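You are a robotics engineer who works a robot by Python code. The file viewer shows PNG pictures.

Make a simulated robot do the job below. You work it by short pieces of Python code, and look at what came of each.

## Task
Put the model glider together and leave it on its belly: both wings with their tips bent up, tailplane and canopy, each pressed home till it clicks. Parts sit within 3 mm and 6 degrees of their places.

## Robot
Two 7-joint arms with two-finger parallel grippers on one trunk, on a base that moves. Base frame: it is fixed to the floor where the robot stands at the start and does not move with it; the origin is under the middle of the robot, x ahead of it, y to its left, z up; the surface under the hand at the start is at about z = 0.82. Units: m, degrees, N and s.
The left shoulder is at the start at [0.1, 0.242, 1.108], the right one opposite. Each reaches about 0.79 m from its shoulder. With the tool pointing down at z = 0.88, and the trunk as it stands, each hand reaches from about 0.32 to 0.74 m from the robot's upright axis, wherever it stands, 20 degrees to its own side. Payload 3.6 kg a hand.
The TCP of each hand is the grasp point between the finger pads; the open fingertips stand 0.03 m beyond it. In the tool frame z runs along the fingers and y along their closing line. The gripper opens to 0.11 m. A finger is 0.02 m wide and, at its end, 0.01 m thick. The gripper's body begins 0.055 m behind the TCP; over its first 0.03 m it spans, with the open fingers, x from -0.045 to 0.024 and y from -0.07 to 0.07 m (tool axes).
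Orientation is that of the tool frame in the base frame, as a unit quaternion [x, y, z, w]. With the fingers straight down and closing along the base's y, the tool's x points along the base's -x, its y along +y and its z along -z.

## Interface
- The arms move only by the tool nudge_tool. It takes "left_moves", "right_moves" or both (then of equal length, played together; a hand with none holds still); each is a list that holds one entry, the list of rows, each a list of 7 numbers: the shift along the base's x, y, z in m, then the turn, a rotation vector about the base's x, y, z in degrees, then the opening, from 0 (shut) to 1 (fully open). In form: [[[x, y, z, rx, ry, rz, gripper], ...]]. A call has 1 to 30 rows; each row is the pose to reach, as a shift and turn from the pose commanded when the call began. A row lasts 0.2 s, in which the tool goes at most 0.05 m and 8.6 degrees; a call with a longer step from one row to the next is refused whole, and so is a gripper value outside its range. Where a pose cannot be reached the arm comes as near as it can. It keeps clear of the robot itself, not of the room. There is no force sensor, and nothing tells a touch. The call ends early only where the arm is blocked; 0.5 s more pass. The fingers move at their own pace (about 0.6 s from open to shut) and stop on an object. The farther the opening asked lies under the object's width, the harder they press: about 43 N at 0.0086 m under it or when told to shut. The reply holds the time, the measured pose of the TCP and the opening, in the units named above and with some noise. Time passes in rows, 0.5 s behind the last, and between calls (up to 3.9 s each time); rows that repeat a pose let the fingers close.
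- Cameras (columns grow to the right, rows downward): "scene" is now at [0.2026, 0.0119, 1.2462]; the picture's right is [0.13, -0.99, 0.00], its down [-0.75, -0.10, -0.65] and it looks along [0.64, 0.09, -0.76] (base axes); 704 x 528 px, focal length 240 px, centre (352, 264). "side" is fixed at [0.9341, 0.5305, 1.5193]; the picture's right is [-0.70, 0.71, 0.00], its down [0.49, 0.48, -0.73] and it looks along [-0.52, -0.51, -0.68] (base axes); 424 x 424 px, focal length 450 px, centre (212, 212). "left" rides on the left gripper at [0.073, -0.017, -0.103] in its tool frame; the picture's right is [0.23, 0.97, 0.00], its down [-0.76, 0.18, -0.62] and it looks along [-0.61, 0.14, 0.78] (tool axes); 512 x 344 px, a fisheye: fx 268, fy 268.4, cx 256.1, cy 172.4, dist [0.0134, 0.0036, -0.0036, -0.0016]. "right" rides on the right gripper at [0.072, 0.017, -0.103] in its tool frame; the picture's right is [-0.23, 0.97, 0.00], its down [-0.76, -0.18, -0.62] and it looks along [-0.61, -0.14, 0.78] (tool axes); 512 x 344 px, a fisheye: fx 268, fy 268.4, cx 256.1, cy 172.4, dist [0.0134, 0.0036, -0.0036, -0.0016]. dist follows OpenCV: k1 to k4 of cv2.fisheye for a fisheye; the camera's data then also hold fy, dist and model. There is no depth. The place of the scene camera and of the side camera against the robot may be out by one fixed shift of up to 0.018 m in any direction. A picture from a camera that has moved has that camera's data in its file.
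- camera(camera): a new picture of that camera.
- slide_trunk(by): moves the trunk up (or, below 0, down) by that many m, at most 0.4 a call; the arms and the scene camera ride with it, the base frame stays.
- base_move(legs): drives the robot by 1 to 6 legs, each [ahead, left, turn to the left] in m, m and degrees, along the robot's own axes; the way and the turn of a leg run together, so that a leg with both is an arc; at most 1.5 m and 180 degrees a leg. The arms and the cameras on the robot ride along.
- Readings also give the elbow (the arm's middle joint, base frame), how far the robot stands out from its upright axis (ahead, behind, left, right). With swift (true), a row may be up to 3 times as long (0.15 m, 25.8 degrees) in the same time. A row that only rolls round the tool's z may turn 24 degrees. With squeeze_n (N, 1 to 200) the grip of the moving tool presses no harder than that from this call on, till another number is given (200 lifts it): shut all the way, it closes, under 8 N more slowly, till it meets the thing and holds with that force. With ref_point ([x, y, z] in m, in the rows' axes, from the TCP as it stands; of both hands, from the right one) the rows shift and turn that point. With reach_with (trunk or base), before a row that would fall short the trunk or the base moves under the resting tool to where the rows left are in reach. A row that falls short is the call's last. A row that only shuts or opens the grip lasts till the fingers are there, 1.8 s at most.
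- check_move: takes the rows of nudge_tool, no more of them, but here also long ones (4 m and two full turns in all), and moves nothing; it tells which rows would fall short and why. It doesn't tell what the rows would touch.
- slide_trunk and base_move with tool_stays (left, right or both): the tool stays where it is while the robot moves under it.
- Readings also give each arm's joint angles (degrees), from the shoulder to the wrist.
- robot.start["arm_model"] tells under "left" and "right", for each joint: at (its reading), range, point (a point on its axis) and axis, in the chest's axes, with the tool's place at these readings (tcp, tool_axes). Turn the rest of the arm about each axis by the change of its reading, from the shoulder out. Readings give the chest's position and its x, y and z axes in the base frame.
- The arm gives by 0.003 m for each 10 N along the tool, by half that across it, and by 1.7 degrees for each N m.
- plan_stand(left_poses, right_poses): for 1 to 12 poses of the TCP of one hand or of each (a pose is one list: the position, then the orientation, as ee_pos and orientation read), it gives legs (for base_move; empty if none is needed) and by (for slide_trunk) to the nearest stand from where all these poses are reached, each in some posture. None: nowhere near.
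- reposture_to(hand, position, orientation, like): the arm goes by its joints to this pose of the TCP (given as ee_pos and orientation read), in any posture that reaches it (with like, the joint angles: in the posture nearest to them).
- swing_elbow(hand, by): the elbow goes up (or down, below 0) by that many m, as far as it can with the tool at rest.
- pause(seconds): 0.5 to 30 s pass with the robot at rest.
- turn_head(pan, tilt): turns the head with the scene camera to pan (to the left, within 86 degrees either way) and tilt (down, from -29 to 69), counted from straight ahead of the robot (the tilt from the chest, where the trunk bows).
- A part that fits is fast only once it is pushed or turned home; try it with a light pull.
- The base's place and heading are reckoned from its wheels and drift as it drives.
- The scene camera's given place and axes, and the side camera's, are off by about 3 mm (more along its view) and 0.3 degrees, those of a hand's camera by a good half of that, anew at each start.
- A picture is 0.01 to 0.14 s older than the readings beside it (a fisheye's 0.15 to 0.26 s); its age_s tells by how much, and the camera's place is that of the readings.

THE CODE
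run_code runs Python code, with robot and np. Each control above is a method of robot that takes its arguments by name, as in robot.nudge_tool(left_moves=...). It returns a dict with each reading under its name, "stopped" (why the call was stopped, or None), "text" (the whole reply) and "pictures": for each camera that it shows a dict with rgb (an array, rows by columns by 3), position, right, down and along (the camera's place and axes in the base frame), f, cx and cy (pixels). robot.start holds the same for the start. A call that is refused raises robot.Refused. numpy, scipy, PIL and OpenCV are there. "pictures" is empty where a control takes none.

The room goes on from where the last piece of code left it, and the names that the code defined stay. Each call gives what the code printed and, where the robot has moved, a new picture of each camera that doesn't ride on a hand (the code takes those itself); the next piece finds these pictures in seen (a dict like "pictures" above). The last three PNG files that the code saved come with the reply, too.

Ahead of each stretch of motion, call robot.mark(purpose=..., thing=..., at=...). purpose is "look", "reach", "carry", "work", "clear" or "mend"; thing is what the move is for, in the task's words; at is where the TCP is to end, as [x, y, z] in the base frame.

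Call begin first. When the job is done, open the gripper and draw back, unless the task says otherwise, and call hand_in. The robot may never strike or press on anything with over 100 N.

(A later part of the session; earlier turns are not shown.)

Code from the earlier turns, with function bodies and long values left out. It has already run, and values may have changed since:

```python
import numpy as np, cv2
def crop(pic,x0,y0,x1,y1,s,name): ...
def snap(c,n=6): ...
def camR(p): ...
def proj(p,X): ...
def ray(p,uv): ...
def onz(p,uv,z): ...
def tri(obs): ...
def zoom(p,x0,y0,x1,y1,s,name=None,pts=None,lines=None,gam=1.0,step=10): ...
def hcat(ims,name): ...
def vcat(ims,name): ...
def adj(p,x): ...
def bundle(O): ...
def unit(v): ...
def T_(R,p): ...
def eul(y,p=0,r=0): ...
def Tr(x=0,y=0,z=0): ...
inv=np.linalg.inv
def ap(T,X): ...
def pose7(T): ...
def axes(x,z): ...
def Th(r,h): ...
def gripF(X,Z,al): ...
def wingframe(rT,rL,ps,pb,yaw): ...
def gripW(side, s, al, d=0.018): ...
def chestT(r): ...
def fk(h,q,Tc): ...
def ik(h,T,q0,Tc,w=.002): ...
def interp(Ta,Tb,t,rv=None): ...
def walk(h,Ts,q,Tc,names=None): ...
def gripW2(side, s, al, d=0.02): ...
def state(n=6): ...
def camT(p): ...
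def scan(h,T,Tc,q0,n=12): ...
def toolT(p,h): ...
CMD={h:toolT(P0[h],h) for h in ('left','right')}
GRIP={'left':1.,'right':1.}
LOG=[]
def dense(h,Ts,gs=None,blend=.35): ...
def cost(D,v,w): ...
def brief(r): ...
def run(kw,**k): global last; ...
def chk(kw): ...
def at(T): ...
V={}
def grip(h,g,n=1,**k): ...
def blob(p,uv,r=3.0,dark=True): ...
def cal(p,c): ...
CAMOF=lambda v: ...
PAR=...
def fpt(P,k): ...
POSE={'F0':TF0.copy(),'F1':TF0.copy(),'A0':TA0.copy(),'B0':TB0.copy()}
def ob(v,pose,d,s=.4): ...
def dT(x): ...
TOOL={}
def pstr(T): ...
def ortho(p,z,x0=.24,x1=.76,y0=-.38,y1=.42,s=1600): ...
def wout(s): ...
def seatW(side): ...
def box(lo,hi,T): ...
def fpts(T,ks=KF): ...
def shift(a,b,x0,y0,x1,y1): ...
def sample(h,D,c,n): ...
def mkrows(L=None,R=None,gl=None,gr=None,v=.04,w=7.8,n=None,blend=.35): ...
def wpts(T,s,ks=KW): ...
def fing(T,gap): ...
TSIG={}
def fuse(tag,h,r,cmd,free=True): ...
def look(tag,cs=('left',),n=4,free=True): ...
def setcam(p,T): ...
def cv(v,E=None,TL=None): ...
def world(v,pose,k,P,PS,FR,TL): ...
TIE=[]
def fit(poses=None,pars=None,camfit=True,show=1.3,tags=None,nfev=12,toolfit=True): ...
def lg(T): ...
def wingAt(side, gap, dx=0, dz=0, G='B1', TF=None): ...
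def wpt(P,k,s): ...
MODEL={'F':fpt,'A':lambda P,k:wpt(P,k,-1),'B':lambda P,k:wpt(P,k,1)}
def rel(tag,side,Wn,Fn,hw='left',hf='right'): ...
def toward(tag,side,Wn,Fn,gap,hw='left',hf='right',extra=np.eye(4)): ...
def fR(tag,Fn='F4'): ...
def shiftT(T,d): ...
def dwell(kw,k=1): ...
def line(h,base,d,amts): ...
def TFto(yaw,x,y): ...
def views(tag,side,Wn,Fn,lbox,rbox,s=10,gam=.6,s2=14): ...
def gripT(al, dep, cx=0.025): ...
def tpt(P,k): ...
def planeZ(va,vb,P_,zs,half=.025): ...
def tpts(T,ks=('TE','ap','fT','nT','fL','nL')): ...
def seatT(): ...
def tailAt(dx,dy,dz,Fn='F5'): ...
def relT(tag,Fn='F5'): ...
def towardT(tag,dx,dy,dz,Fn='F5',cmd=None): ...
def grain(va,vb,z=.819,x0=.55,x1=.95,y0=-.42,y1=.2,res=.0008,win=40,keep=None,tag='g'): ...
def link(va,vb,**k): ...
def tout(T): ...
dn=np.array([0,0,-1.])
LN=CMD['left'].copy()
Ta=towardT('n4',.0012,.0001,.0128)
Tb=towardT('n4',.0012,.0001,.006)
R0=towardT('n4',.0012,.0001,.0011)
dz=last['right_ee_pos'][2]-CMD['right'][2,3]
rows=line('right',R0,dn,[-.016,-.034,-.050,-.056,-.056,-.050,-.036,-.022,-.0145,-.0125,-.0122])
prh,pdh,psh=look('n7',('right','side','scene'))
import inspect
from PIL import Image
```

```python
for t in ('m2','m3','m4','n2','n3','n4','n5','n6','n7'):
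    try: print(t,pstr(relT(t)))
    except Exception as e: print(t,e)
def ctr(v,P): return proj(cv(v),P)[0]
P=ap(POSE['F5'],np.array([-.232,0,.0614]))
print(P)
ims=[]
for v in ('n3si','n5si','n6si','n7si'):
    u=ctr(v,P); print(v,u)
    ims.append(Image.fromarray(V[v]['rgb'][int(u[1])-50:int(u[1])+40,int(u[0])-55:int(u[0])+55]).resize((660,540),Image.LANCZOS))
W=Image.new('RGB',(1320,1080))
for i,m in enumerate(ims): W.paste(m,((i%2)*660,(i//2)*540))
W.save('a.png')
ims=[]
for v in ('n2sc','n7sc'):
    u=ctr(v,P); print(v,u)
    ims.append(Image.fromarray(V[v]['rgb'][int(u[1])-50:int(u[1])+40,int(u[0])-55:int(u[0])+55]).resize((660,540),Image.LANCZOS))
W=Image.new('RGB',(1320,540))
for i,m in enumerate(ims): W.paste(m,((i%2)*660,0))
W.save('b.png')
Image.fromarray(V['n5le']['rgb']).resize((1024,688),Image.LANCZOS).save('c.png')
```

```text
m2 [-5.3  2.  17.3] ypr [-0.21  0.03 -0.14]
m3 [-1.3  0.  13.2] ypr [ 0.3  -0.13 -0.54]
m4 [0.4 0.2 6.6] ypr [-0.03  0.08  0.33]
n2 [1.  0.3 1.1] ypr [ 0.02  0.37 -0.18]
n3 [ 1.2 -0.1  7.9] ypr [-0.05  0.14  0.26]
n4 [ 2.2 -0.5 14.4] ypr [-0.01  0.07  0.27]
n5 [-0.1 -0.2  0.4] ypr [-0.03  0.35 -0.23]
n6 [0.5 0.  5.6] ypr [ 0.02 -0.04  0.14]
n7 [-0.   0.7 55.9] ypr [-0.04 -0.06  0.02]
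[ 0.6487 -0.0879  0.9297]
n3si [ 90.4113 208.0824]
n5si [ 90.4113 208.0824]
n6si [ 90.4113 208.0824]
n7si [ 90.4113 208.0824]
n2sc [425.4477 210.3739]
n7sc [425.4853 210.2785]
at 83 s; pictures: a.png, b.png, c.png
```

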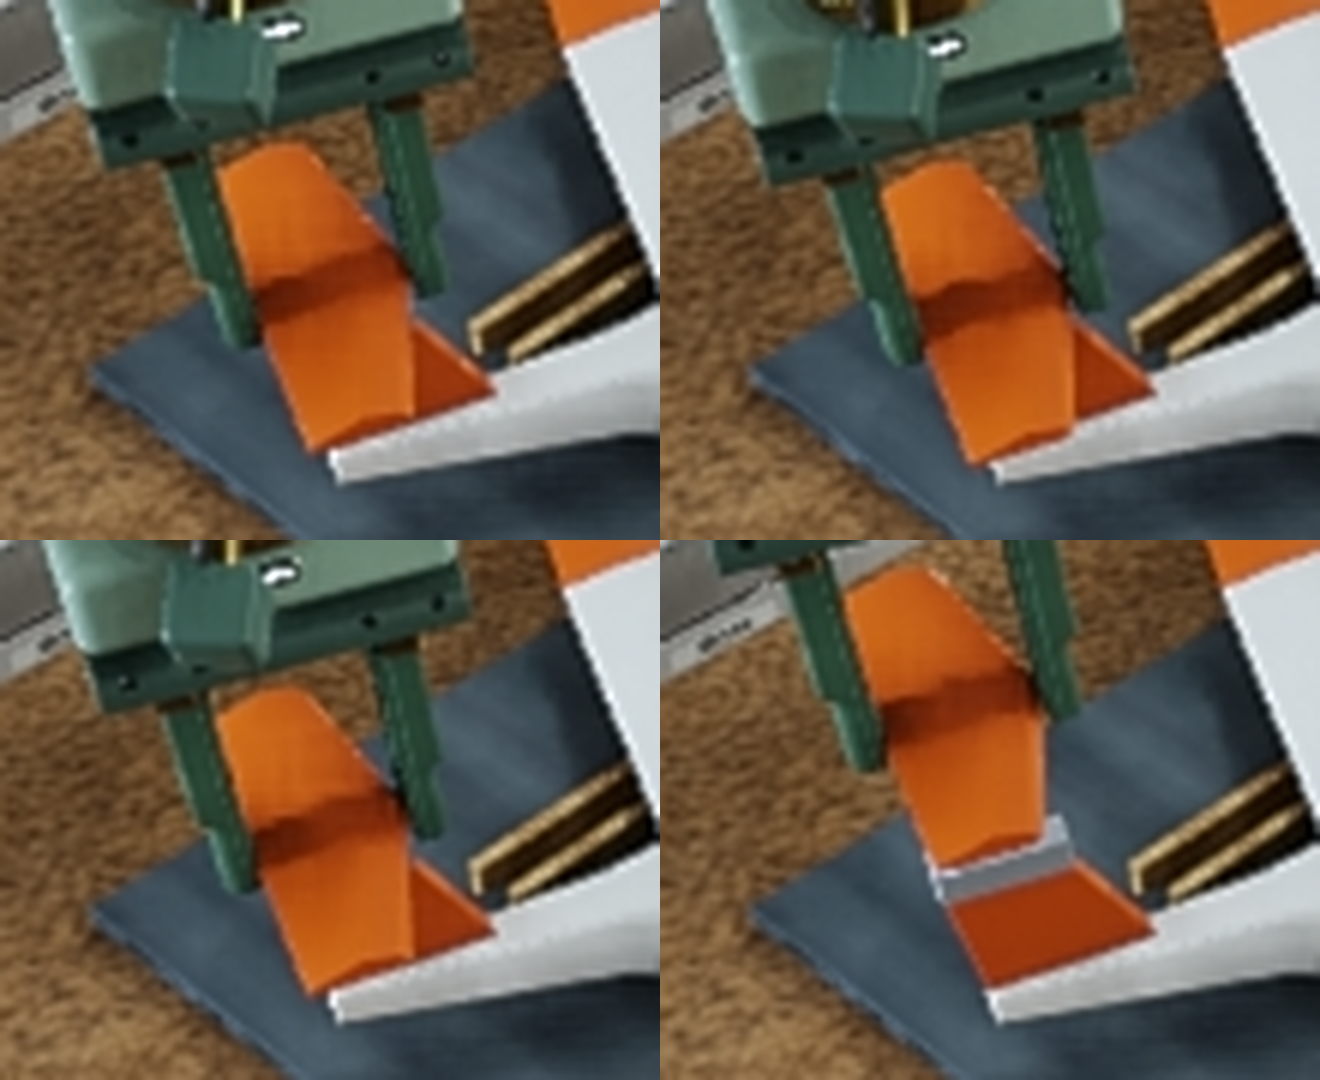

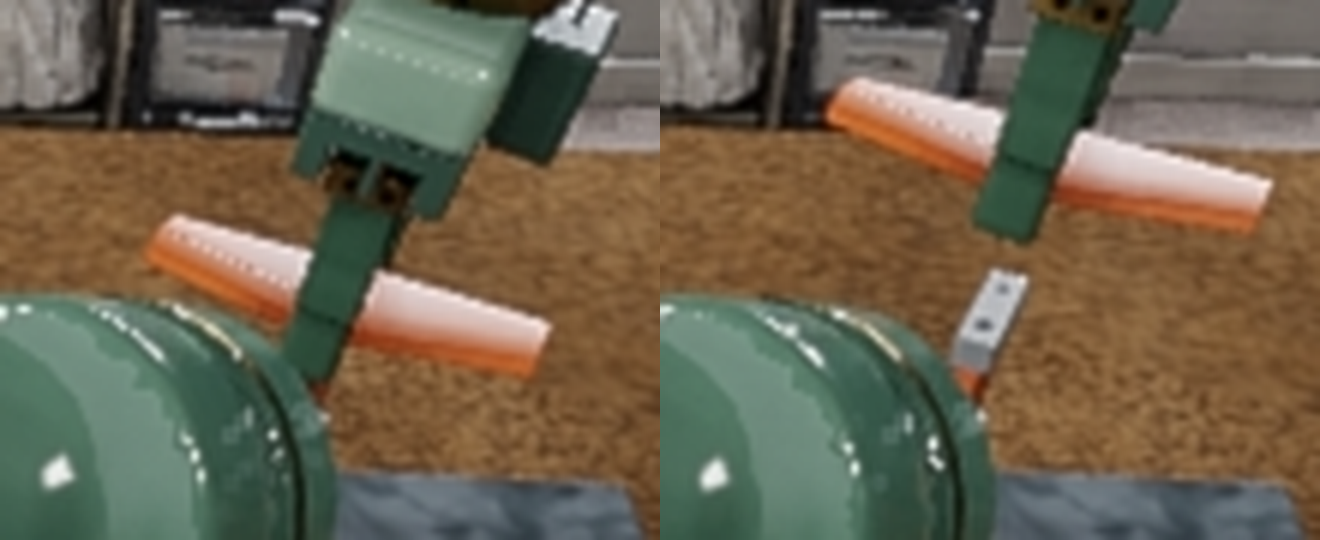

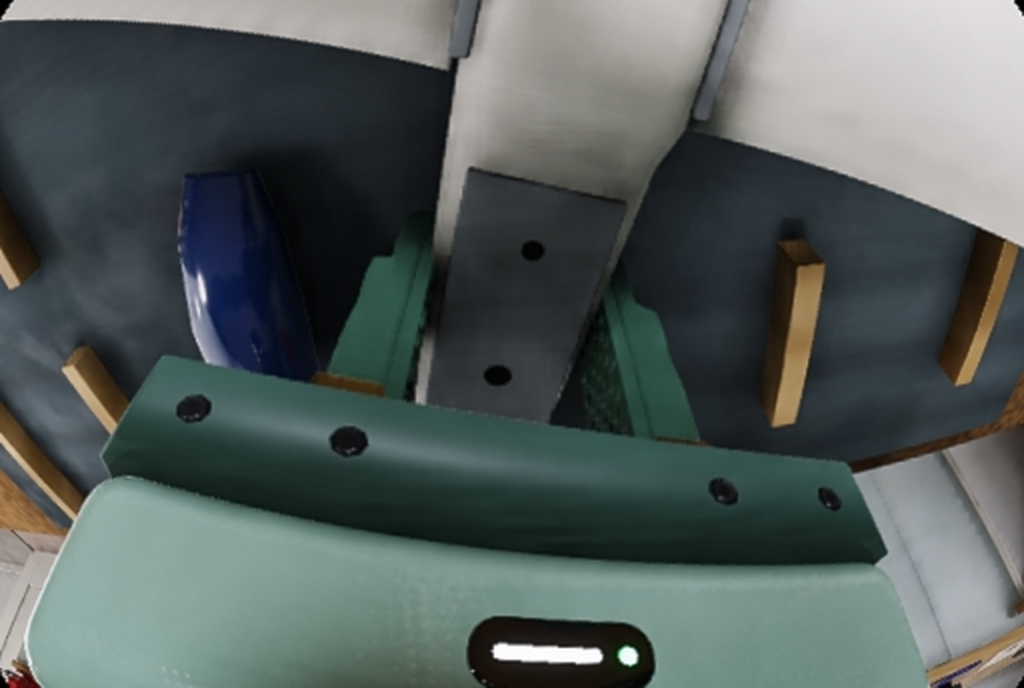

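```python
dn=np.array([0,0,-1.])
robot.mark(purpose='mend',thing='tailplane',at=[float(x) for x in R0[:3,3]])
r=run({'right_moves':[line('right',R0,dn,[-.050,-.036,-.022,-.0145,-.0125,-.0125])]})
look('n8',('right','side','scene'))
f_=link('m1ri','n8ri'); TIE.append((['T2'],f_)); ob('n8ri','T2',{'fL':(202.7,8.8)},3); TSIG[('n8','right')]=(.001,.003); fit(['T2','F5','T1','T0'],[],False)
for t in ('n2','n3','n4','n5','n6','n7','n8'): print(t,pstr(relT(t)))
print(shift(V['n4ri'],V['n8ri'],120,85,205,150), shift(V['n4ri'],V['n8ri'],200,0,290,60))
Image.fromarray(V['n8ri']['rgb']).resize((1024,688),Image.LANCZOS).save('a.png')
```

```text
t 84.3 stopped None chest [0.0792, -0.001, 1.114] base [-0.0036, -0.0003, -0.1]
left [0.4103 0.002  0.8644] err mm [-1.  -0.6  5.6] deg [-0.2  -0.43  0.27] gap 0.0394 q [97.8, 14.2, -95.0, 109.1, 115.3, -103.4, -73.1] elb [0.4057, 0.2905, 1.0783]
right [ 0.6497 -0.0911  0.9637] err mm [ 0.7 -1.6 -0.8] deg [-0.17 -0.03  0.1 ] gap 0.0488 q [114.8, 9.9, -107.1, 52.0, -98.9, 98.4, -59.7] elb [0.4062, -0.266, 1.1682]
n8 right cam tool-cmd mm [1.2 1.4 0.9] deg [-0.26 -0.02  0.24]
30 matches, mean shift mm [-0.7574  1.6338  0.    ]
  off 0sc T0 fL [-1.5  0.1]
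  off k1ri T0 nL [-1.3 -0.5]
  off m1si T2 nT [-2.1  1.7]
it 2 rms px 0.45
F5 [431.9  -5.2 868.7] ypr [159.05  -0.1    0.29] sd [0.3 0.3 0.4] [0.5 0.1 0.2]
T0 [ 490.4 -303.4  830.4] ypr [53.71 -0.5  -0.23] sd [0.4 0.5 0.5] [0.3 1.2 0.2]
T1 [ 461.6 -325.2  830.4] ypr [54.41  0.23  0.06] sd [0.3 0.4 0.4] [0.2 0.6 0.1]
T2 [-0.6 25.  22.6] ypr [ -90.02   -0.23 -174.96] sd [0.1 0.1 0.3] [0.3 0.7 0.1]
n2 [0.9 0.3 0.9] ypr [ 0.01  0.37 -0.19]
n3 [ 1.2 -0.1  7.7] ypr [-0.07  0.13  0.24]
n4 [ 2.1 -0.5 14.2] ypr [-0.03  0.06  0.24]
n5 [0.7 0.1 0.8] ypr [-0.06  0.31 -0.26]
n6 [0.7 0.1 6.4] ypr [-0.04 -0.07  0.08]
n7 [-0.   0.8 55.9] ypr [-0.05 -0.07  0.  ]
n8 [ 0.5  0.4 13.5] ypr [ 0.05 -0.    0.09]
[-1.454  -0.0672] [-0.2527 -0.3233]
at 84 s; pictures: scene, side, a.png
```

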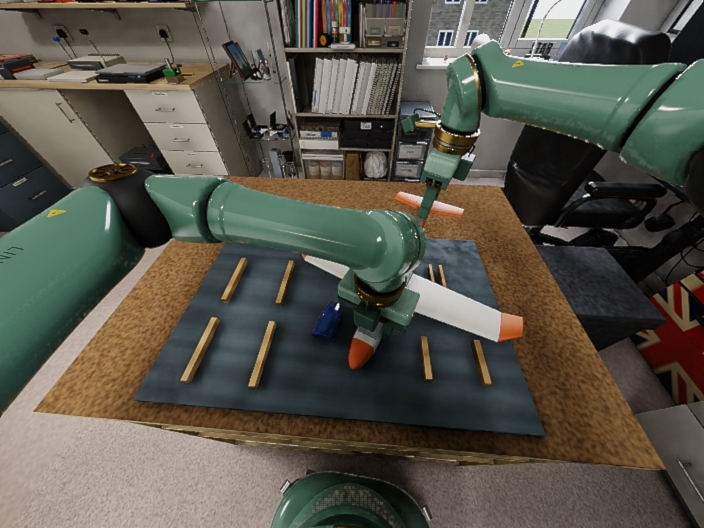

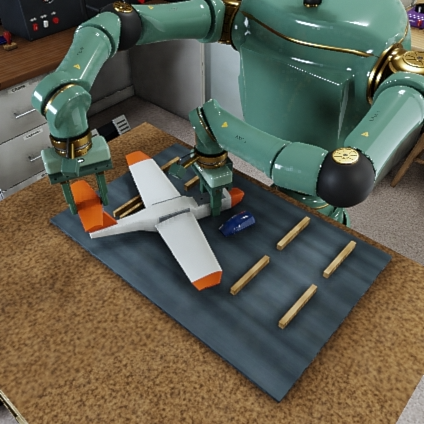

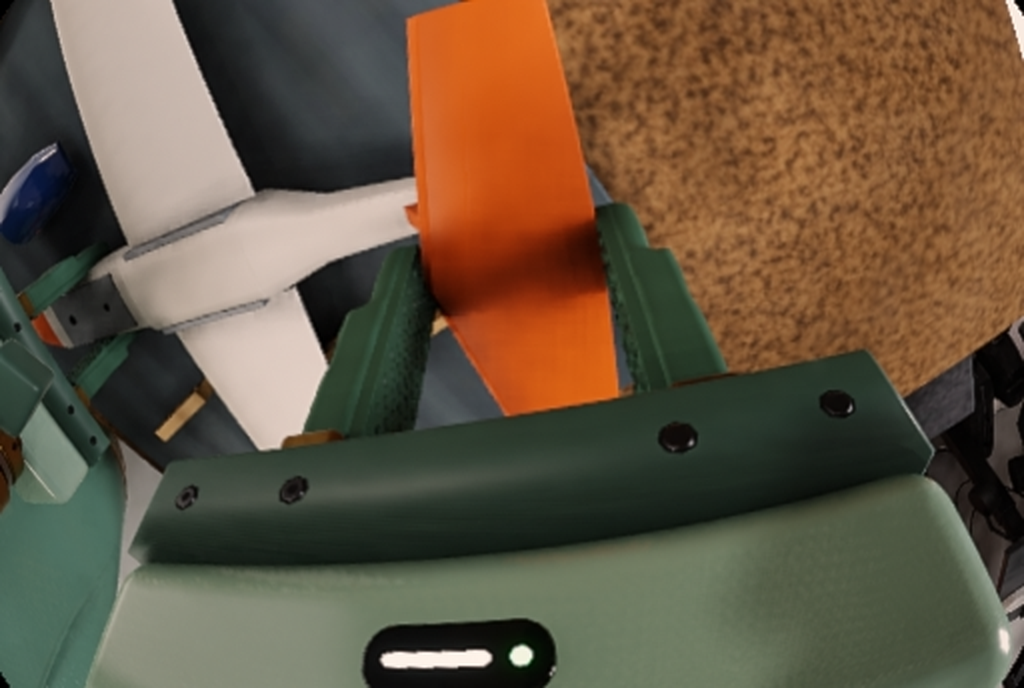

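```python
Ta=towardT('n8',.0009,.0001,.012); Tb=towardT('n8',.0009,.0001,.006); R0=towardT('n8',.0009,.0001,.0009)
print(pstr(Ta),pstr(R0))
robot.mark(purpose='mend',thing='tailplane',at=[float(x) for x in R0[:3,3]])
r=run({'right_moves':[line('right',R0,dn,[-.0111,-.0085,-.0055,-.0025,0,0])]})
look('n9',('right','side'),free=False)
f_=link('m1ri','n9ri'); TIE.append((['T2'],f_)); ob('n9ri','T2',{'fL':(202.7,8.8)},3); TSIG[('n9','right')]=(.001,.003); fit(['T2','F5','T1','T0'],[],False)
for t in ('n2','n5','n6','n8','n9'): print(t,pstr(relT(t)))
print(shift(V['n5ri'],V['n9ri'],120,85,205,150), shift(V['n5ri'],V['n9ri'],200,0,290,60))
print(shift(V['n2ri'],V['n9ri'],120,85,205,150), shift(V['n2ri'],V['n9ri'],200,0,290,60))
```

```text
[648.7 -89.1 963. ] ypr [  68.86   -4.95 -179.54] [648.7 -89.2 951.9] ypr [  68.86   -4.95 -179.54]
t 85.7 stopped None chest [0.079, -0.001, 1.114] base [-0.0036, -0.0003, -0.1]
left [0.4104 0.002  0.8644] err mm [-0.9 -0.6  5.6] deg [-0.18 -0.32  0.27] gap 0.0394 q [97.7, 14.2, -95.0, 109.0, 115.3, -103.4, -73.1] elb [0.4057, 0.2905, 1.0783]
right [ 0.6507 -0.0891  0.9537] err mm [2.  0.1 1.8] deg [-0.25  0.01  0.15] gap 0.0488 q [113.7, 9.8, -107.1, 52.1, -99.1, 97.1, -59.0] elb [0.4051, -0.2658, 1.1595]
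n9 right cam tool-cmd mm [0.9 1.  2.2] deg [-0.52  0.14  0.17]
29 matches, mean shift mm [0.1937 0.5718 0.    ]
  off 0sc T0 fL [-1.5  0.1]
  off k1ri T0 nL [-1.3 -0.5]
  off m1si T2 nT [-2.1  1.7]
it 1 rms px 0.45
F5 [431.9  -5.2 868.7] ypr [159.06  -0.09   0.29] sd [0.2 0.3 0.4] [0.5 0.1 0.2]
T0 [ 490.4 -303.4  830.4] ypr [53.71 -0.5  -0.23] sd [0.4 0.5 0.5] [0.3 1.2 0.2]
T1 [ 461.6 -325.2  830.4] ypr [54.41  0.24  0.06] sd [0.3 0.4 0.4] [0.2 0.6 0.1]
T2 [-0.6 25.  22.6] ypr [ -90.02   -0.23 -174.96] sd [0.1 0.1 0.3] [0.3 0.7 0.1]
n2 [0.9 0.3 0.9] ypr [ 0.01  0.36 -0.19]
n5 [0.7 0.1 0.8] ypr [-0.06  0.31 -0.26]
n6 [0.7 0.1 6.4] ypr [-0.04 -0.07  0.08]
n8 [ 0.5  0.4 13.5] ypr [ 0.05 -0.01  0.09]
n9 [ 0.2 -0.6  1.7] ypr [-0.05 -0.05  0.15]
[ 0.6883 -0.4911] [-0.0032 -0.0322]
[ 0.686  -0.2777] [-0.02    0.1617]
at 86 s; pictures: scene, side
```

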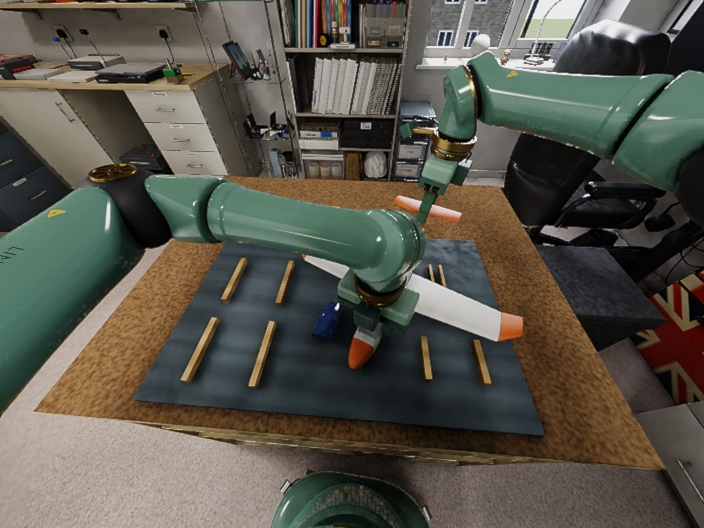

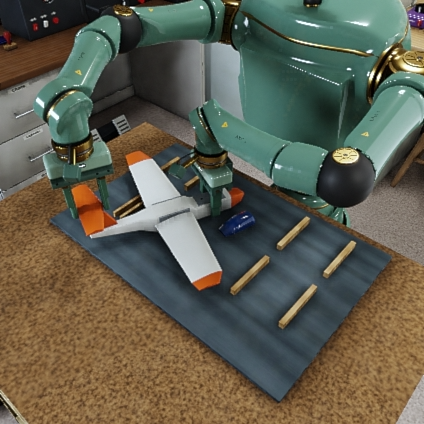

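```python
print({k:round(v*1000,1) for k,v in PAR.items()})
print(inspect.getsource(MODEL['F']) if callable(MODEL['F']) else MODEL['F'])
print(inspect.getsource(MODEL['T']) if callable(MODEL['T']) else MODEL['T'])
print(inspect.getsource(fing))
Tt=TOOL[('n5','right')]
for L in fing(Tt,.0488):
    print(np.round(ap(inv(POSE['F5']),np.array(L))*1000,1).tolist())
```

```text
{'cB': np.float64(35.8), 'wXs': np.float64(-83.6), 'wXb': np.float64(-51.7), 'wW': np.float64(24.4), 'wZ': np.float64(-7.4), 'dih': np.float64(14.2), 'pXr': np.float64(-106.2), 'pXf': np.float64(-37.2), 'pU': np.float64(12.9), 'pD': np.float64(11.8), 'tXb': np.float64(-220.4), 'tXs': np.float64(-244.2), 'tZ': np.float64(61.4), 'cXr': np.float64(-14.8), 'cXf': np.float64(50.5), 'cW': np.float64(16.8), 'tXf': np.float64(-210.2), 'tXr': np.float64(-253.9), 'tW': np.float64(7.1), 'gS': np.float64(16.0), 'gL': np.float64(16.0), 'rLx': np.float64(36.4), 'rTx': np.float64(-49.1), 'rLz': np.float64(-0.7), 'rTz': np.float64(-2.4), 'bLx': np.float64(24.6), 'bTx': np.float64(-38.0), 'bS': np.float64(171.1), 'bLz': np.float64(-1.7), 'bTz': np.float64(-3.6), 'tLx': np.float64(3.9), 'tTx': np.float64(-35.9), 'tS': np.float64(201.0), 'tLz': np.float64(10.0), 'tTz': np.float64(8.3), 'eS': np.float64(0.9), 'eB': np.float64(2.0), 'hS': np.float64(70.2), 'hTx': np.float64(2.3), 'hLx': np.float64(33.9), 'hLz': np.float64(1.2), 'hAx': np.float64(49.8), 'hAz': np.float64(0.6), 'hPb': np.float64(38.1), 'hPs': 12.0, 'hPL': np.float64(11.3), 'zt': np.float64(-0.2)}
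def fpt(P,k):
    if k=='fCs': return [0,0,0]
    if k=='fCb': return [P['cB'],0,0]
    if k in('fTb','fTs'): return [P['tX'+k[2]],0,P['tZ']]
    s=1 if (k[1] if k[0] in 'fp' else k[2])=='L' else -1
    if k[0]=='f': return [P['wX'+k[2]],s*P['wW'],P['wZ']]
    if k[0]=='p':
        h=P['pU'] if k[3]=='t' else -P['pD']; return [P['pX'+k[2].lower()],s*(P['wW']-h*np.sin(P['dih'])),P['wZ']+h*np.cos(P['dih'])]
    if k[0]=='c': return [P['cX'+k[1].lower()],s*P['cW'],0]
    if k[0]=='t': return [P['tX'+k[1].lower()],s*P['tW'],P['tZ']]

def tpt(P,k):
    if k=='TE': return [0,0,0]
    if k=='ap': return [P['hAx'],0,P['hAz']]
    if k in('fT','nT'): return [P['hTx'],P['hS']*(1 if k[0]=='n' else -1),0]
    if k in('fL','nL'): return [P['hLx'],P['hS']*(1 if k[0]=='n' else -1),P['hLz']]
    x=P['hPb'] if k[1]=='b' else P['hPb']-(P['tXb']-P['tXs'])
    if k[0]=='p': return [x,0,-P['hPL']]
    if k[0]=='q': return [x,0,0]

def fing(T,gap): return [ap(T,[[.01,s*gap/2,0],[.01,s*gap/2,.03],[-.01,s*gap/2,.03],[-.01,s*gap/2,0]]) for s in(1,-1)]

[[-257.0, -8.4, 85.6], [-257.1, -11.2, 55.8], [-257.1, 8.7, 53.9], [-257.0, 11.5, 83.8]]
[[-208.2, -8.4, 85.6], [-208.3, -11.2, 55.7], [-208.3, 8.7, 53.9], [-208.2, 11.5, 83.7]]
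at 86 s; pictures: none, as the robot has not moved
```

```python
F=POSE['F5']
blk=ap(F,np.array([[-.2102,.0071,.0614],[-.2102,-.0071,.0614],[-.2539,-.0071,.0614],[-.2539,.0071,.0614],[-.2102,.0071,.0614]]))
fl=fing(TOOL[('n5','right')],.0488)
p=cv('n7si')
a=zoom(p,70,195,125,240,18,None,lines=[blk]+fl,step=5)
b=zoom(p,70,195,125,240,18,None,step=5)
hcat([a,b]).save('a.png') if 'name' not in inspect.signature(hcat).parameters else hcat([a,b],'a.png')
print([k for k in V.keys() if k[0] in 'jklm'])
```

```text
['j1le', 'j1ri', 'j1sc', 'j1si', 'j2le', 'j2ri', 'j3le', 'j3ri', 'j4le', 'j4ri', 'j5le', 'j5ri', 'j6le', 'j6ri', 'j6sc', 'j6si', 'k1le', 'k1ri', 'k2ri', 'k2sc', 'k2si', 'k2le', 'k3ri', 'k3sc', 'k3si', 'k4ri', 'k5ri', 'm1ri', 'm1le', 'm1sc', 'm1si', 'm2ri', 'm2le', 'm2sc', 'm2si', 'm3ri', 'm3le', 'm4ri', 'm4le']
at 86 s; pictures: a.png
```

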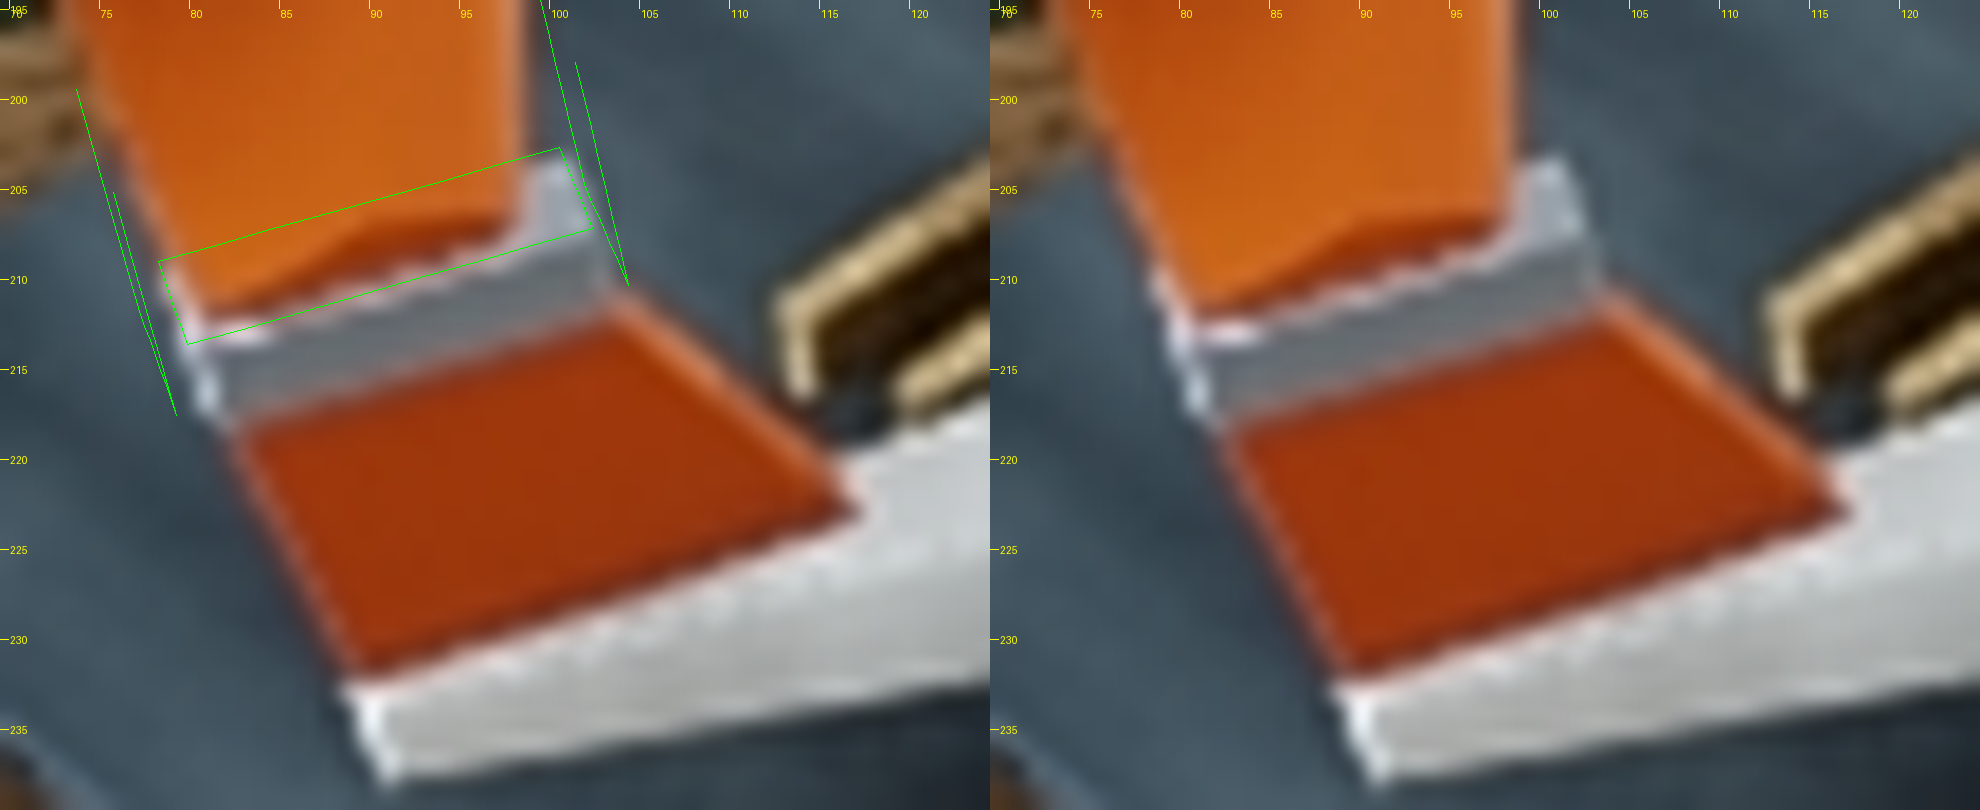

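```python
def onY(p,uv,F,Y=0):
    o=p['position']; d=ray(p,uv); d=d[1] if isinstance(d,tuple) else d
    oi=ap(inv(F),np.array(o)); di=inv(F)[:3,:3]@d
    t=(Y-oi[1])/di[1]; return oi+t*di
for uv in [(103.2,210.2),(104.5,211),(110,215),(116,220),(82,218),(88.7,232.3)]:
    print(uv,np.round(onY(p,uv,F)*1000,1))
print(np.round(onY(p,(103,211.8),F,-.0071)*1000,1),np.round(onY(p,(81.5,218.2),F,-.0071)*1000,1))
for t in ('n2','n5','n9'):
    print(t,[np.round(ap(inv(F),np.array(L))*1000,1)[1:3].tolist() for L in fing(TOOL[(t,'right')],.0488)])
# other views of fin
P=ap(F,np.array([-.225,0,.05]))
ims=[]
for v in ('j6ri','k1ri','j6le','k1le','k2le','m1le','j5ri','j4ri'):
    u=proj(cv(v),P)[0]; print(v,np.round(u), np.round(np.linalg.norm(cv(v)['position']-P),3), np.round(ap(inv(F),np.array(cv(v)['position'])),3))
```

```text
(103.2, 210.2) [-209.3    0.    47. ]
(104.5, 211) [-207.1    0.    44. ]
(110, 215) [-198.3    0.    29.5]
(116, 220) [-188.7    0.    11.6]
(82, 218) [-252.     0.    42.8]
(88.7, 232.3) [-246.9    0.     0.6]
[-211.1   -7.1   49.5] [-253.3   -7.1   49.1]
n2 [[[-256.9, -11.0, 55.9], [-256.9, 9.0, 54.1]], [[-208.1, -10.9, 55.8], [-208.1, 9.0, 54.0]]]
n5 [[[-257.1, -11.2, 55.8], [-257.1, 8.7, 53.9]], [[-208.3, -11.2, 55.7], [-208.3, 8.7, 53.9]]]
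n9 [[[-257.6, -11.9, 56.7], [-257.6, 8.1, 55.0]], [[-208.8, -11.9, 56.9], [-208.8, 8.0, 55.2]]]
j6ri [ 180. -188.] 0.244 [0.007 0.016 0.122]
k1ri [-14. 232.] 0.28 [-0.22   0.265  0.139]
j6le [428. 272.] 0.228 [-0.055 -0.145  0.096]
k1le [432. 271.] 0.227 [-0.055 -0.143  0.096]
k2le [432. 273.] 0.226 [-0.056 -0.143  0.094]
m1le [431. 272.] 0.226 [-0.056 -0.143  0.095]
j5ri [ 164. -184.] 0.244 [0.008 0.021 0.121]
j4ri [ 176. -187.] 0.243 [0.007 0.017 0.122]
at 86 s; pictures: none, as the robot has not moved
```

```python
for r,c in LOG[-26:]:
    s=''
    for h in ('left','right'):
        d=r[h] if h in r else None
        try:
            pos=np.array(d['ee_pos'])
        except Exception as e:
            pos=np.array(r[h+'_ee_pos']) if h+'_ee_pos' in r else None
        s+=f" {h} cmd {np.round(c[h][:3,3]*1000,1)} err {np.round((pos-c[h][:3,3])*1000,1) if pos is not None else None}"
    print(r.get('time'),s)
print([k for k in last.keys()])
```

```text
None  left cmd [520.2  15.7 881.9] err [-0.   0.8  0.2] right cmd [418.8  -0.6 865. ] err [-0.7  0.9 -0. ]
None  left cmd [514.6   1.2 881.9] err [ 2.3  4.1 -0.1] right cmd [418.8  -0.6 865. ] err [-2.4 -3.2 -1.7]
None  left cmd [519.7  14.3 881.9] err [-1.  -2.7  0.1] right cmd [418.8  -0.6 865. ] err [0.2 1.8 0.8]
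None  left cmd [518.2  10.6 881.9] err [-0.8 -0.4 -1.2] right cmd [418.8  -0.6 865. ] err [-0.1  0.5 -0.3]
None  left cmd [518.2  10.6 881.9] err [-0.7  1.4 -1. ] right cmd [ 504.9 -280.8  898.9] err [-0.4 -1.5 -1.1]
None  left cmd [518.2  10.6 881.9] err [-2.7  1.5  0.3] right cmd [ 503.4 -281.8  853.6] err [ 0.6 -0.5 13.8]
None  left cmd [518.2  10.6 881.9] err [-0.1  0.8 -1.7] right cmd [ 503.4 -281.8  853.6] err [ 0.6 -2.7 15.2]
None  left cmd [518.2  10.6 881.9] err [-0.1  0.  -1.4] right cmd [ 476.5 -304.4  893.2] err [-2.8 -2.6 -0.8]
None  left cmd [518.2  10.6 881.9] err [-0.1  0.  -1.4] right cmd [ 473.9 -303.8  853.1] err [ 0.9  0.8 -0.4]
None  left cmd [518.2  10.6 881.9] err [-0.1  0.  -1.4] right cmd [ 473.9 -303.8  853.1] err [ 0.5 -1.3 -1. ]
None  left cmd [518.2  10.6 881.9] err [-0.1  0.  -1.4] right cmd [603.1 -94.2 976.5] err [1.4 0.1 0. ]
None  left cmd [518.2  10.6 881.9] err [-0.1  0.  -1.4] right cmd [654.4 -92.8 969. ] err [ 1.1 -1.1  0.3]
None  left cmd [518.2  10.6 881.9] err [-0.1  0.  -1.4] right cmd [650.1 -89.3 965.5] err [ 0.1 -2.5  0.1]
None  left cmd [518.2  10.6 881.9] err [-0.1  0.  -1.4] right cmd [648.4 -88.4 958. ] err [ 1.6 -1.3  1. ]
None  left cmd [518.2  10.6 881.9] err [-0.5 -0.3 -1.7] right cmd [648.4 -88.4 958. ] err [ 1.3 -1.1  1. ]
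None  left cmd [411.3   2.6 865.8] err [-1.2 -0.6 -1.5] right cmd [648.4 -88.4 958. ] err [ 1.2 -1.1  1.1]
None  left cmd [411.3   2.6 865.8] err [-1.1 -0.4 -1.2] right cmd [648.4 -88.4 958. ] err [ 1.3 -2.2  0.7]
None  left cmd [411.3   2.6 858.8] err [-1.1 -0.3  5.8] right cmd [648.4 -88.4 944.5] err [ 0.1 -2.2  8.3]
None  left cmd [411.3   2.6 858.8] err [-1.1 -0.3  5.8] right cmd [648.4 -88.4 959. ] err [ 1.3 -1.   0.7]
None  left cmd [411.3   2.6 858.8] err [-1.1 -0.4  5.7] right cmd [648.4 -88.4 965.2] err [-1.  -0.3  1.2]
None  left cmd [411.3   2.6 858.8] err [-1.2 -0.5  5.7] right cmd [649.1 -89.5 956.9] err [ 0.1 -0.4  0.4]
None  left cmd [411.3   2.6 854.3] err [-1.2 -0.5 10.2] right cmd [649.  -89.5 941. ] err [ 0.8 -0.1 11.6]
None  left cmd [411.3   2.6 858.8] err [-1.  -0.5  5.7] right cmd [649.  -89.5 958. ] err [ 0.3 -0.3 -0.8]
None  left cmd [411.3   2.6 858.8] err [-1.  -0.6  5.7] right cmd [ 649.   -89.5 1008. ] err [ 1.5 -1.7  0.4]
None  left cmd [411.3   2.6 858.8] err [-1.  -0.6  5.6] right cmd [649.  -89.5 964.5] err [ 0.7 -1.6 -0.8]
None  left cmd [411.3   2.6 858.8] err [-0.9 -0.6  5.6] right cmd [648.7 -89.2 951.9] err [2.  0.1 1.8]
['stopped', 'text', 'time_s', 'left_ee_pos', 'left_orientation', 'left_finger_gap', 'left_joint angles', 'left_elbow', 'right_ee_pos', 'right_orientation', 'right_finger_gap', 'right_joint angles', 'right_elbow', "right joints allow a turn about the tool's z of", 'trunk travel left (down, up)', 'robot x, y, heading', 'stands out', 'chest position', 'chest axes', 'head pan, tilt', 'pictures']
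at 86 s; pictures: none, as the robot has not moved
```

```python
robot.mark(purpose='work',thing='tailplane',at=[float(x) for x in R0[:3,3]])
r=run({'right_moves':[line('right',R0,dn,[.003,.007,.010,.010])],'left_moves':[line('left',LN,dn,[.008,.010,.012,.012])]})
look('p1',('right','side'),free=False)
f_=link('m1ri','p1ri'); TIE.append((['T2'],f_)); ob('p1ri','T2',{'fL':(202.7,8.8)},3); TSIG[('p1','right')]=(.001,.003); fit(['T2','F5','T1','T0'],[],False)
for t in ('n2','n5','n9','p1'): print(t,pstr(relT(t)))
print(shift(V['n5ri'],V['p1ri'],120,85,205,150), shift(V['n5ri'],V['p1ri'],200,0,290,60))
print(shift(V['n9ri'],V['p1ri'],120,85,205,150), shift(V['n9ri'],V['p1ri'],200,0,290,60))
```

```text
t 86.6 stopped None chest [0.0769, 0.0006, 1.1138] base [-0.0035, -0.0003, -0.1]
left [0.4104 0.0019 0.8644] err mm [-0.9 -0.7 10.6] deg [-0.2  -0.43  0.27] gap 0.0394 q [97.6, 14.2, -95.0, 108.7, 115.3, -103.5, -73.4] elb [0.4057, 0.2905, 1.0783]
right [ 0.6497 -0.0902  0.953 ] err mm [ 1.  -1.  11.1] deg [-0.18 -0.5   0.13] gap 0.0488 q [113.4, 10.1, -107.0, 52.4, -99.2, 96.5, -58.6] elb [0.4063, -0.267, 1.1587]
p1 right cam tool-cmd mm [ 0.8  0.7 11.2] deg [-0.22 -0.43  0.17]
29 matches, mean shift mm [ 0.7309 -0.175   0.    ]
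  off 0sc T0 fL [-1.5  0.1]
  off k1ri T0 nL [-1.3 -0.5]
  off m1si T2 nT [-2.2  1.7]
it 1 rms px 0.45
F5 [431.9  -5.2 868.7] ypr [159.06  -0.09   0.29] sd [0.2 0.3 0.4] [0.5 0.1 0.2]
T0 [ 490.4 -303.4  830.4] ypr [53.71 -0.5  -0.23] sd [0.4 0.5 0.5] [0.3 1.2 0.2]
T1 [ 461.6 -325.2  830.4] ypr [54.41  0.24  0.06] sd [0.3 0.4 0.4] [0.2 0.6 0.1]
T2 [-0.6 25.  22.6] ypr [ -90.02   -0.23 -174.96] sd [0.1 0.1 0.3] [0.3 0.7 0.1]
n2 [0.9 0.3 0.9] ypr [ 0.01  0.37 -0.19]
n5 [0.7 0.1 0.8] ypr [-0.06  0.31 -0.26]
n9 [ 0.2 -0.6  1.7] ypr [-0.05 -0.04  0.15]
p1 [ 0.6 -0.   0.7] ypr [-0.01  0.33 -0.17]
[ 0.1053 -0.0405] [-0.0057  0.0317]
[-0.4504  0.4476] [-0.0233  0.0585]
at 87 s; pictures: scene, side
```

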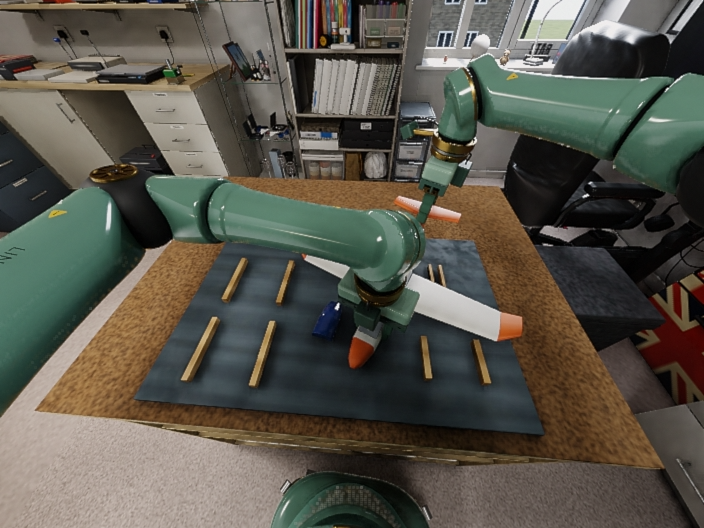

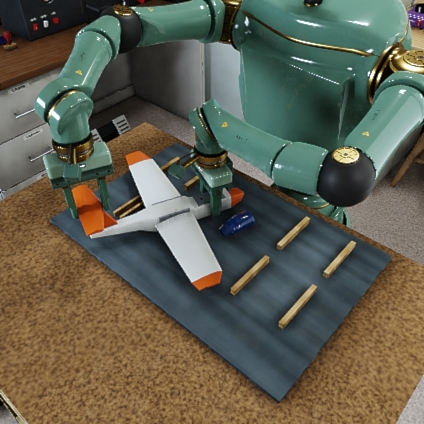

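```python
robot.mark(purpose='work',thing='tailplane',at=[float(x) for x in R0[:3,3]+[0,0,.004]])
r=run({'right_moves':[line('right',R0,dn,[.005,0,-.003,-.004])],'left_moves':[line('left',LN,dn,[.009,.006,.005,.005])]})
look('p2',('right','side'),free=False)
f_=link('m1ri','p2ri'); TIE.append((['T2'],f_)); ob('p2ri','T2',{'fL':(202.7,8.8)},3); TSIG[('p2','right')]=(.001,.003); fit(['T2','F5','T1','T0'],[],False)
for t in ('n6','n9','p1','p2'): print(t,pstr(relT(t)))
print('freed ref',shift(V['n5ri'],V['n6ri'],120,85,205,150))
print(shift(V['p1ri'],V['p2ri'],120,85,205,150), shift(V['p1ri'],V['p2ri'],200,0,290,60))
print('side tail',shift(V['p1si'],V['p2si'],86,222,125,242))
```

```text
t 87.8 stopped None chest [0.0788, -0.0006, 1.1133] base [-0.0037, -0.0003, -0.1]
left [0.4103 0.0021 0.8646] err mm [-1.  -0.5  3.8] deg [-0.22 -0.54  0.38] gap 0.0394 q [97.9, 14.4, -95.0, 109.5, 115.1, -103.3, -72.8] elb [0.407, 0.2901, 1.0777]
right [ 0.6489 -0.0894  0.9552] err mm [ 0.2 -0.2 -0.7] deg [-0.44 -0.55  0.38] gap 0.0488 q [114.0, 10.3, -107.1, 53.5, -99.3, 96.6, -58.0] elb [0.407, -0.27, 1.163]
p2 right cam tool-cmd mm [ 0.3  1.  -0.4] deg [-0.57 -0.49  0.27]
29 matches, mean shift mm [ 0.9205 -1.6458  0.    ]
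  off 0sc T0 fL [-1.5  0.1]
  off k1ri T0 nL [-1.3 -0.5]
  off m1si T2 nT [-2.2  1.7]
it 1 rms px 0.44
F5 [431.9  -5.2 868.7] ypr [159.05  -0.09   0.29] sd [0.2 0.3 0.4] [0.5 0.1 0.2]
T0 [ 490.4 -303.4  830.4] ypr [53.71 -0.5  -0.23] sd [0.4 0.5 0.5] [0.3 1.2 0.2]
T1 [ 461.6 -325.2  830.4] ypr [54.41  0.24  0.06] sd [0.3 0.4 0.4] [0.2 0.6 0.1]
T2 [-0.6 25.  22.6] ypr [ -90.02   -0.24 -174.96] sd [0.1 0.1 0.3] [0.3 0.7 0.1]
n6 [0.7 0.1 6.4] ypr [-0.04 -0.06  0.09]
n9 [ 0.2 -0.6  1.8] ypr [-0.05 -0.04  0.16]
p1 [ 0.6 -0.   0.7] ypr [-0.    0.33 -0.16]
p2 [ 1.  -0.9  2.2] ypr [0.14 0.42 0.01]
freed ref [ 2.4295 -3.5274]
[ 0.1276 -0.2542] [0.0101 0.2533]
side tail [ 0.319  -0.2191]
at 88 s; pictures: scene, side
```

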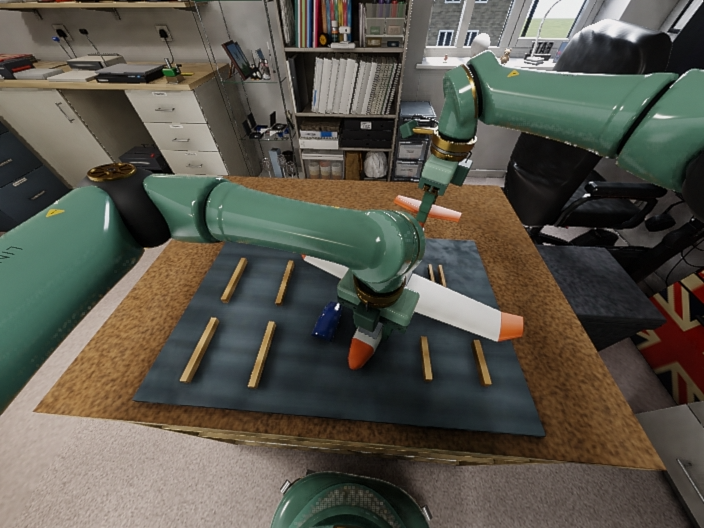

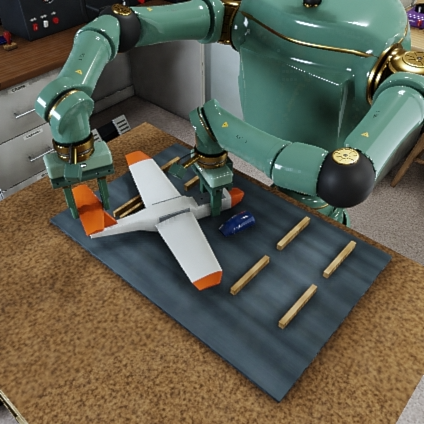

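```python
r=run({'right_moves':[line('right',R0,dn,[-.006,-.0072])]})
look('p3',('right','side'),free=False)
f_=link('m1ri','p3ri'); TIE.append((['T2'],f_)); ob('p3ri','T2',{'fL':(202.7,8.8)},3); TSIG[('p3','right')]=(.001,.003); fit(['T2','F5','T1','T0'],[],False)
for t in ('n6','p1','p2','p3'): print(t,pstr(relT(t)))
print('freed ref',shift(V['n5ri'],V['n6ri'],120,85,205,150))
print(shift(V['p1ri'],V['p3ri'],120,85,205,150), shift(V['p1ri'],V['p3ri'],200,0,290,60))
print('side tail',shift(V['p1si'],V['p3si'],86,222,125,242))
```

```text
t 88.6 stopped None chest [0.0788, -0.0007, 1.1135] base [-0.0035, -0.0003, -0.1]
left [0.4104 0.0021 0.8644] err mm [-0.9 -0.5  3.6] deg [-0.06 -0.34  0.27] gap 0.0394 q [97.8, 14.3, -95.1, 109.2, 115.3, -103.4, -73.0] elb [0.4065, 0.29, 1.0775]
right [ 0.6503 -0.0898  0.9595] err mm [ 1.6 -0.6  0.4] deg [-0.32  0.1   0.15] gap 0.0488 q [114.3, 9.9, -107.1, 52.1, -98.9, 97.9, -59.4] elb [0.4099, -0.2677, 1.1619]
p3 right cam tool-cmd mm [ 1.6 -0.5  0.3] deg [-0.41  0.12  0.2 ]
30 matches, mean shift mm [ 1.3323 -1.2545  0.    ]
  off 0sc T0 fL [-1.5  0.1]
  off k1ri T0 nL [-1.3 -0.5]
  off m1si T2 nT [-2.2  1.7]
it 1 rms px 0.44
F5 [431.9  -5.2 868.7] ypr [159.05  -0.08   0.28] sd [0.2 0.3 0.4] [0.5 0.1 0.2]
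T0 [ 490.4 -303.4  830.4] ypr [53.71 -0.5  -0.23] sd [0.4 0.5 0.5] [0.3 1.2 0.2]
T1 [ 461.6 -325.2  830.4] ypr [54.41  0.24  0.06] sd [0.3 0.4 0.4] [0.2 0.6 0.1]
T2 [-0.7 25.  22.6] ypr [ -90.02   -0.24 -174.96] sd [0.1 0.1 0.3] [0.3 0.7 0.1]
n6 [0.7 0.1 6.4] ypr [-0.03 -0.06  0.1 ]
p1 [ 0.6 -0.   0.8] ypr [ 0.    0.34 -0.15]
p2 [ 0.9 -0.9  2.2] ypr [0.14 0.42 0.02]
p3 [ 0.1 -0.1  6.4] ypr [-0.02 -0.23  0.11]
freed ref [ 2.4295 -3.5274]
[ 2.1621 -3.2713] [-0.055  -0.3773]
side tail [ 0.0395 -0.322 ]
at 89 s; pictures: scene, side
```

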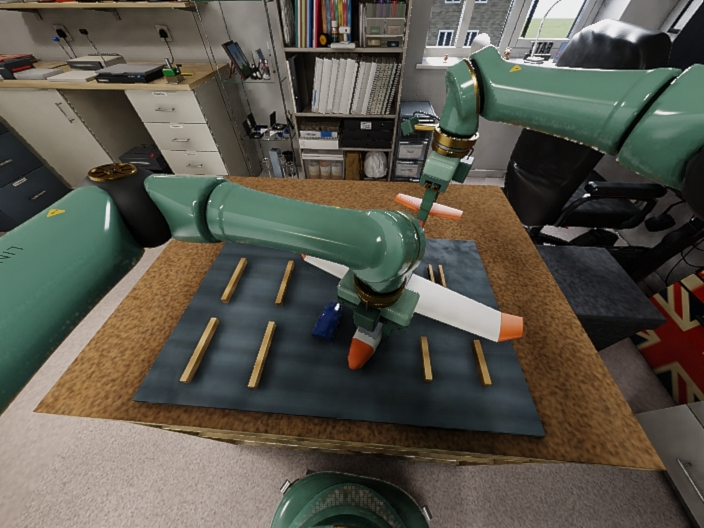

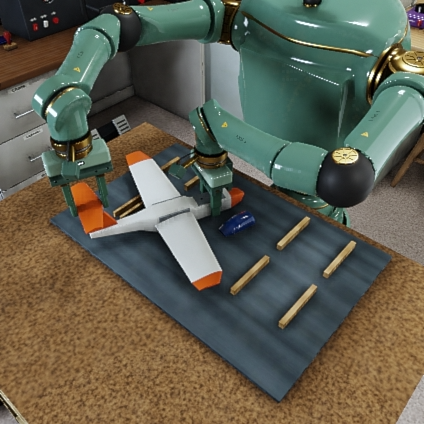

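```python
robot.mark(purpose='mend',thing='tailplane',at=[float(x) for x in R0[:3,3]])
r=run({'right_moves':[line('right',R0,dn,[-.018,-.038,-.052,-.055,-.046,-.030,-.017,-.0125])]})
look('p4',('right','side'))
f_=link('m1ri','p4ri'); TIE.append((['T2'],f_)); ob('p4ri','T2',{'fL':(202.7,8.8)},3); TSIG[('p4','right')]=(.001,.003); fit(['T2','F5','T1','T0'],[],False)
for t in ('n6','n8','n9','p1','p2','p3','p4'): print(t,pstr(relT(t)))
print(shift(V['n8ri'],V['p4ri'],120,85,205,150), shift(V['n8ri'],V['p4ri'],200,0,290,60))
print('side tail',shift(V['n8si'],V['p4si'],86,222,125,242))
```

```text
t 90.7 stopped None chest [0.0788, -0.0006, 1.1135] base [-0.0036, -0.0003, -0.1]
left [0.4103 0.0022 0.8644] err mm [-1.  -0.4  3.6] deg [-0.06 -0.34  0.27] gap 0.0394 q [97.8, 14.3, -95.1, 109.3, 115.3, -103.4, -73.0] elb [0.4062, 0.2886, 1.0821]
right [ 0.6504 -0.0895  0.964 ] err mm [ 1.7 -0.3 -0.4] deg [-0.35 -0.06  0.14] gap 0.0488 q [114.8, 9.6, -107.2, 51.6, -98.7, 98.4, -59.8] elb [0.4082, -0.2668, 1.1645]
p4 right cam tool-cmd mm [ 2.2  1.1 -0.3] deg [-0.46  0.09  0.31]
30 matches, mean shift mm [ 0.1275 -0.3776  0.    ]
  off 0sc T0 fL [-1.5  0.1]
  off k1ri T0 nL [-1.3 -0.5]
  off m1si T2 nT [-2.2  1.7]
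it 1 rms px 0.44
F5 [431.9  -5.2 868.7] ypr [159.05  -0.08   0.28] sd [0.2 0.3 0.4] [0.5 0.1 0.2]
T0 [ 490.4 -303.4  830.4] ypr [53.71 -0.5  -0.23] sd [0.4 0.5 0.5] [0.3 1.2 0.2]
T1 [ 461.6 -325.2  830.4] ypr [54.41  0.24  0.06] sd [0.3 0.4 0.4] [0.2 0.6 0.1]
T2 [-0.7 25.  22.6] ypr [ -90.02   -0.24 -174.96] sd [0.1 0.1 0.3] [0.3 0.7 0.1]
n6 [0.7 0.1 6.5] ypr [-0.03 -0.06  0.1 ]
n8 [ 0.5  0.3 13.6] ypr [0.06 0.01 0.1 ]
n9 [ 0.2 -0.6  1.8] ypr [-0.04 -0.03  0.17]
p1 [ 0.6 -0.1  0.8] ypr [ 0.    0.34 -0.15]
p2 [ 0.9 -0.9  2.2] ypr [0.14 0.43 0.02]
p3 [ 0.1 -0.1  6.4] ypr [-0.02 -0.22  0.11]
p4 [ 0.  -0.6 11.4] ypr [ 0.02 -0.13  0.07]
[-1.0587  2.0114] [0.0389 0.6226]
side tail [ 0.196  -0.0083]
at 91 s; pictures: scene, side
```

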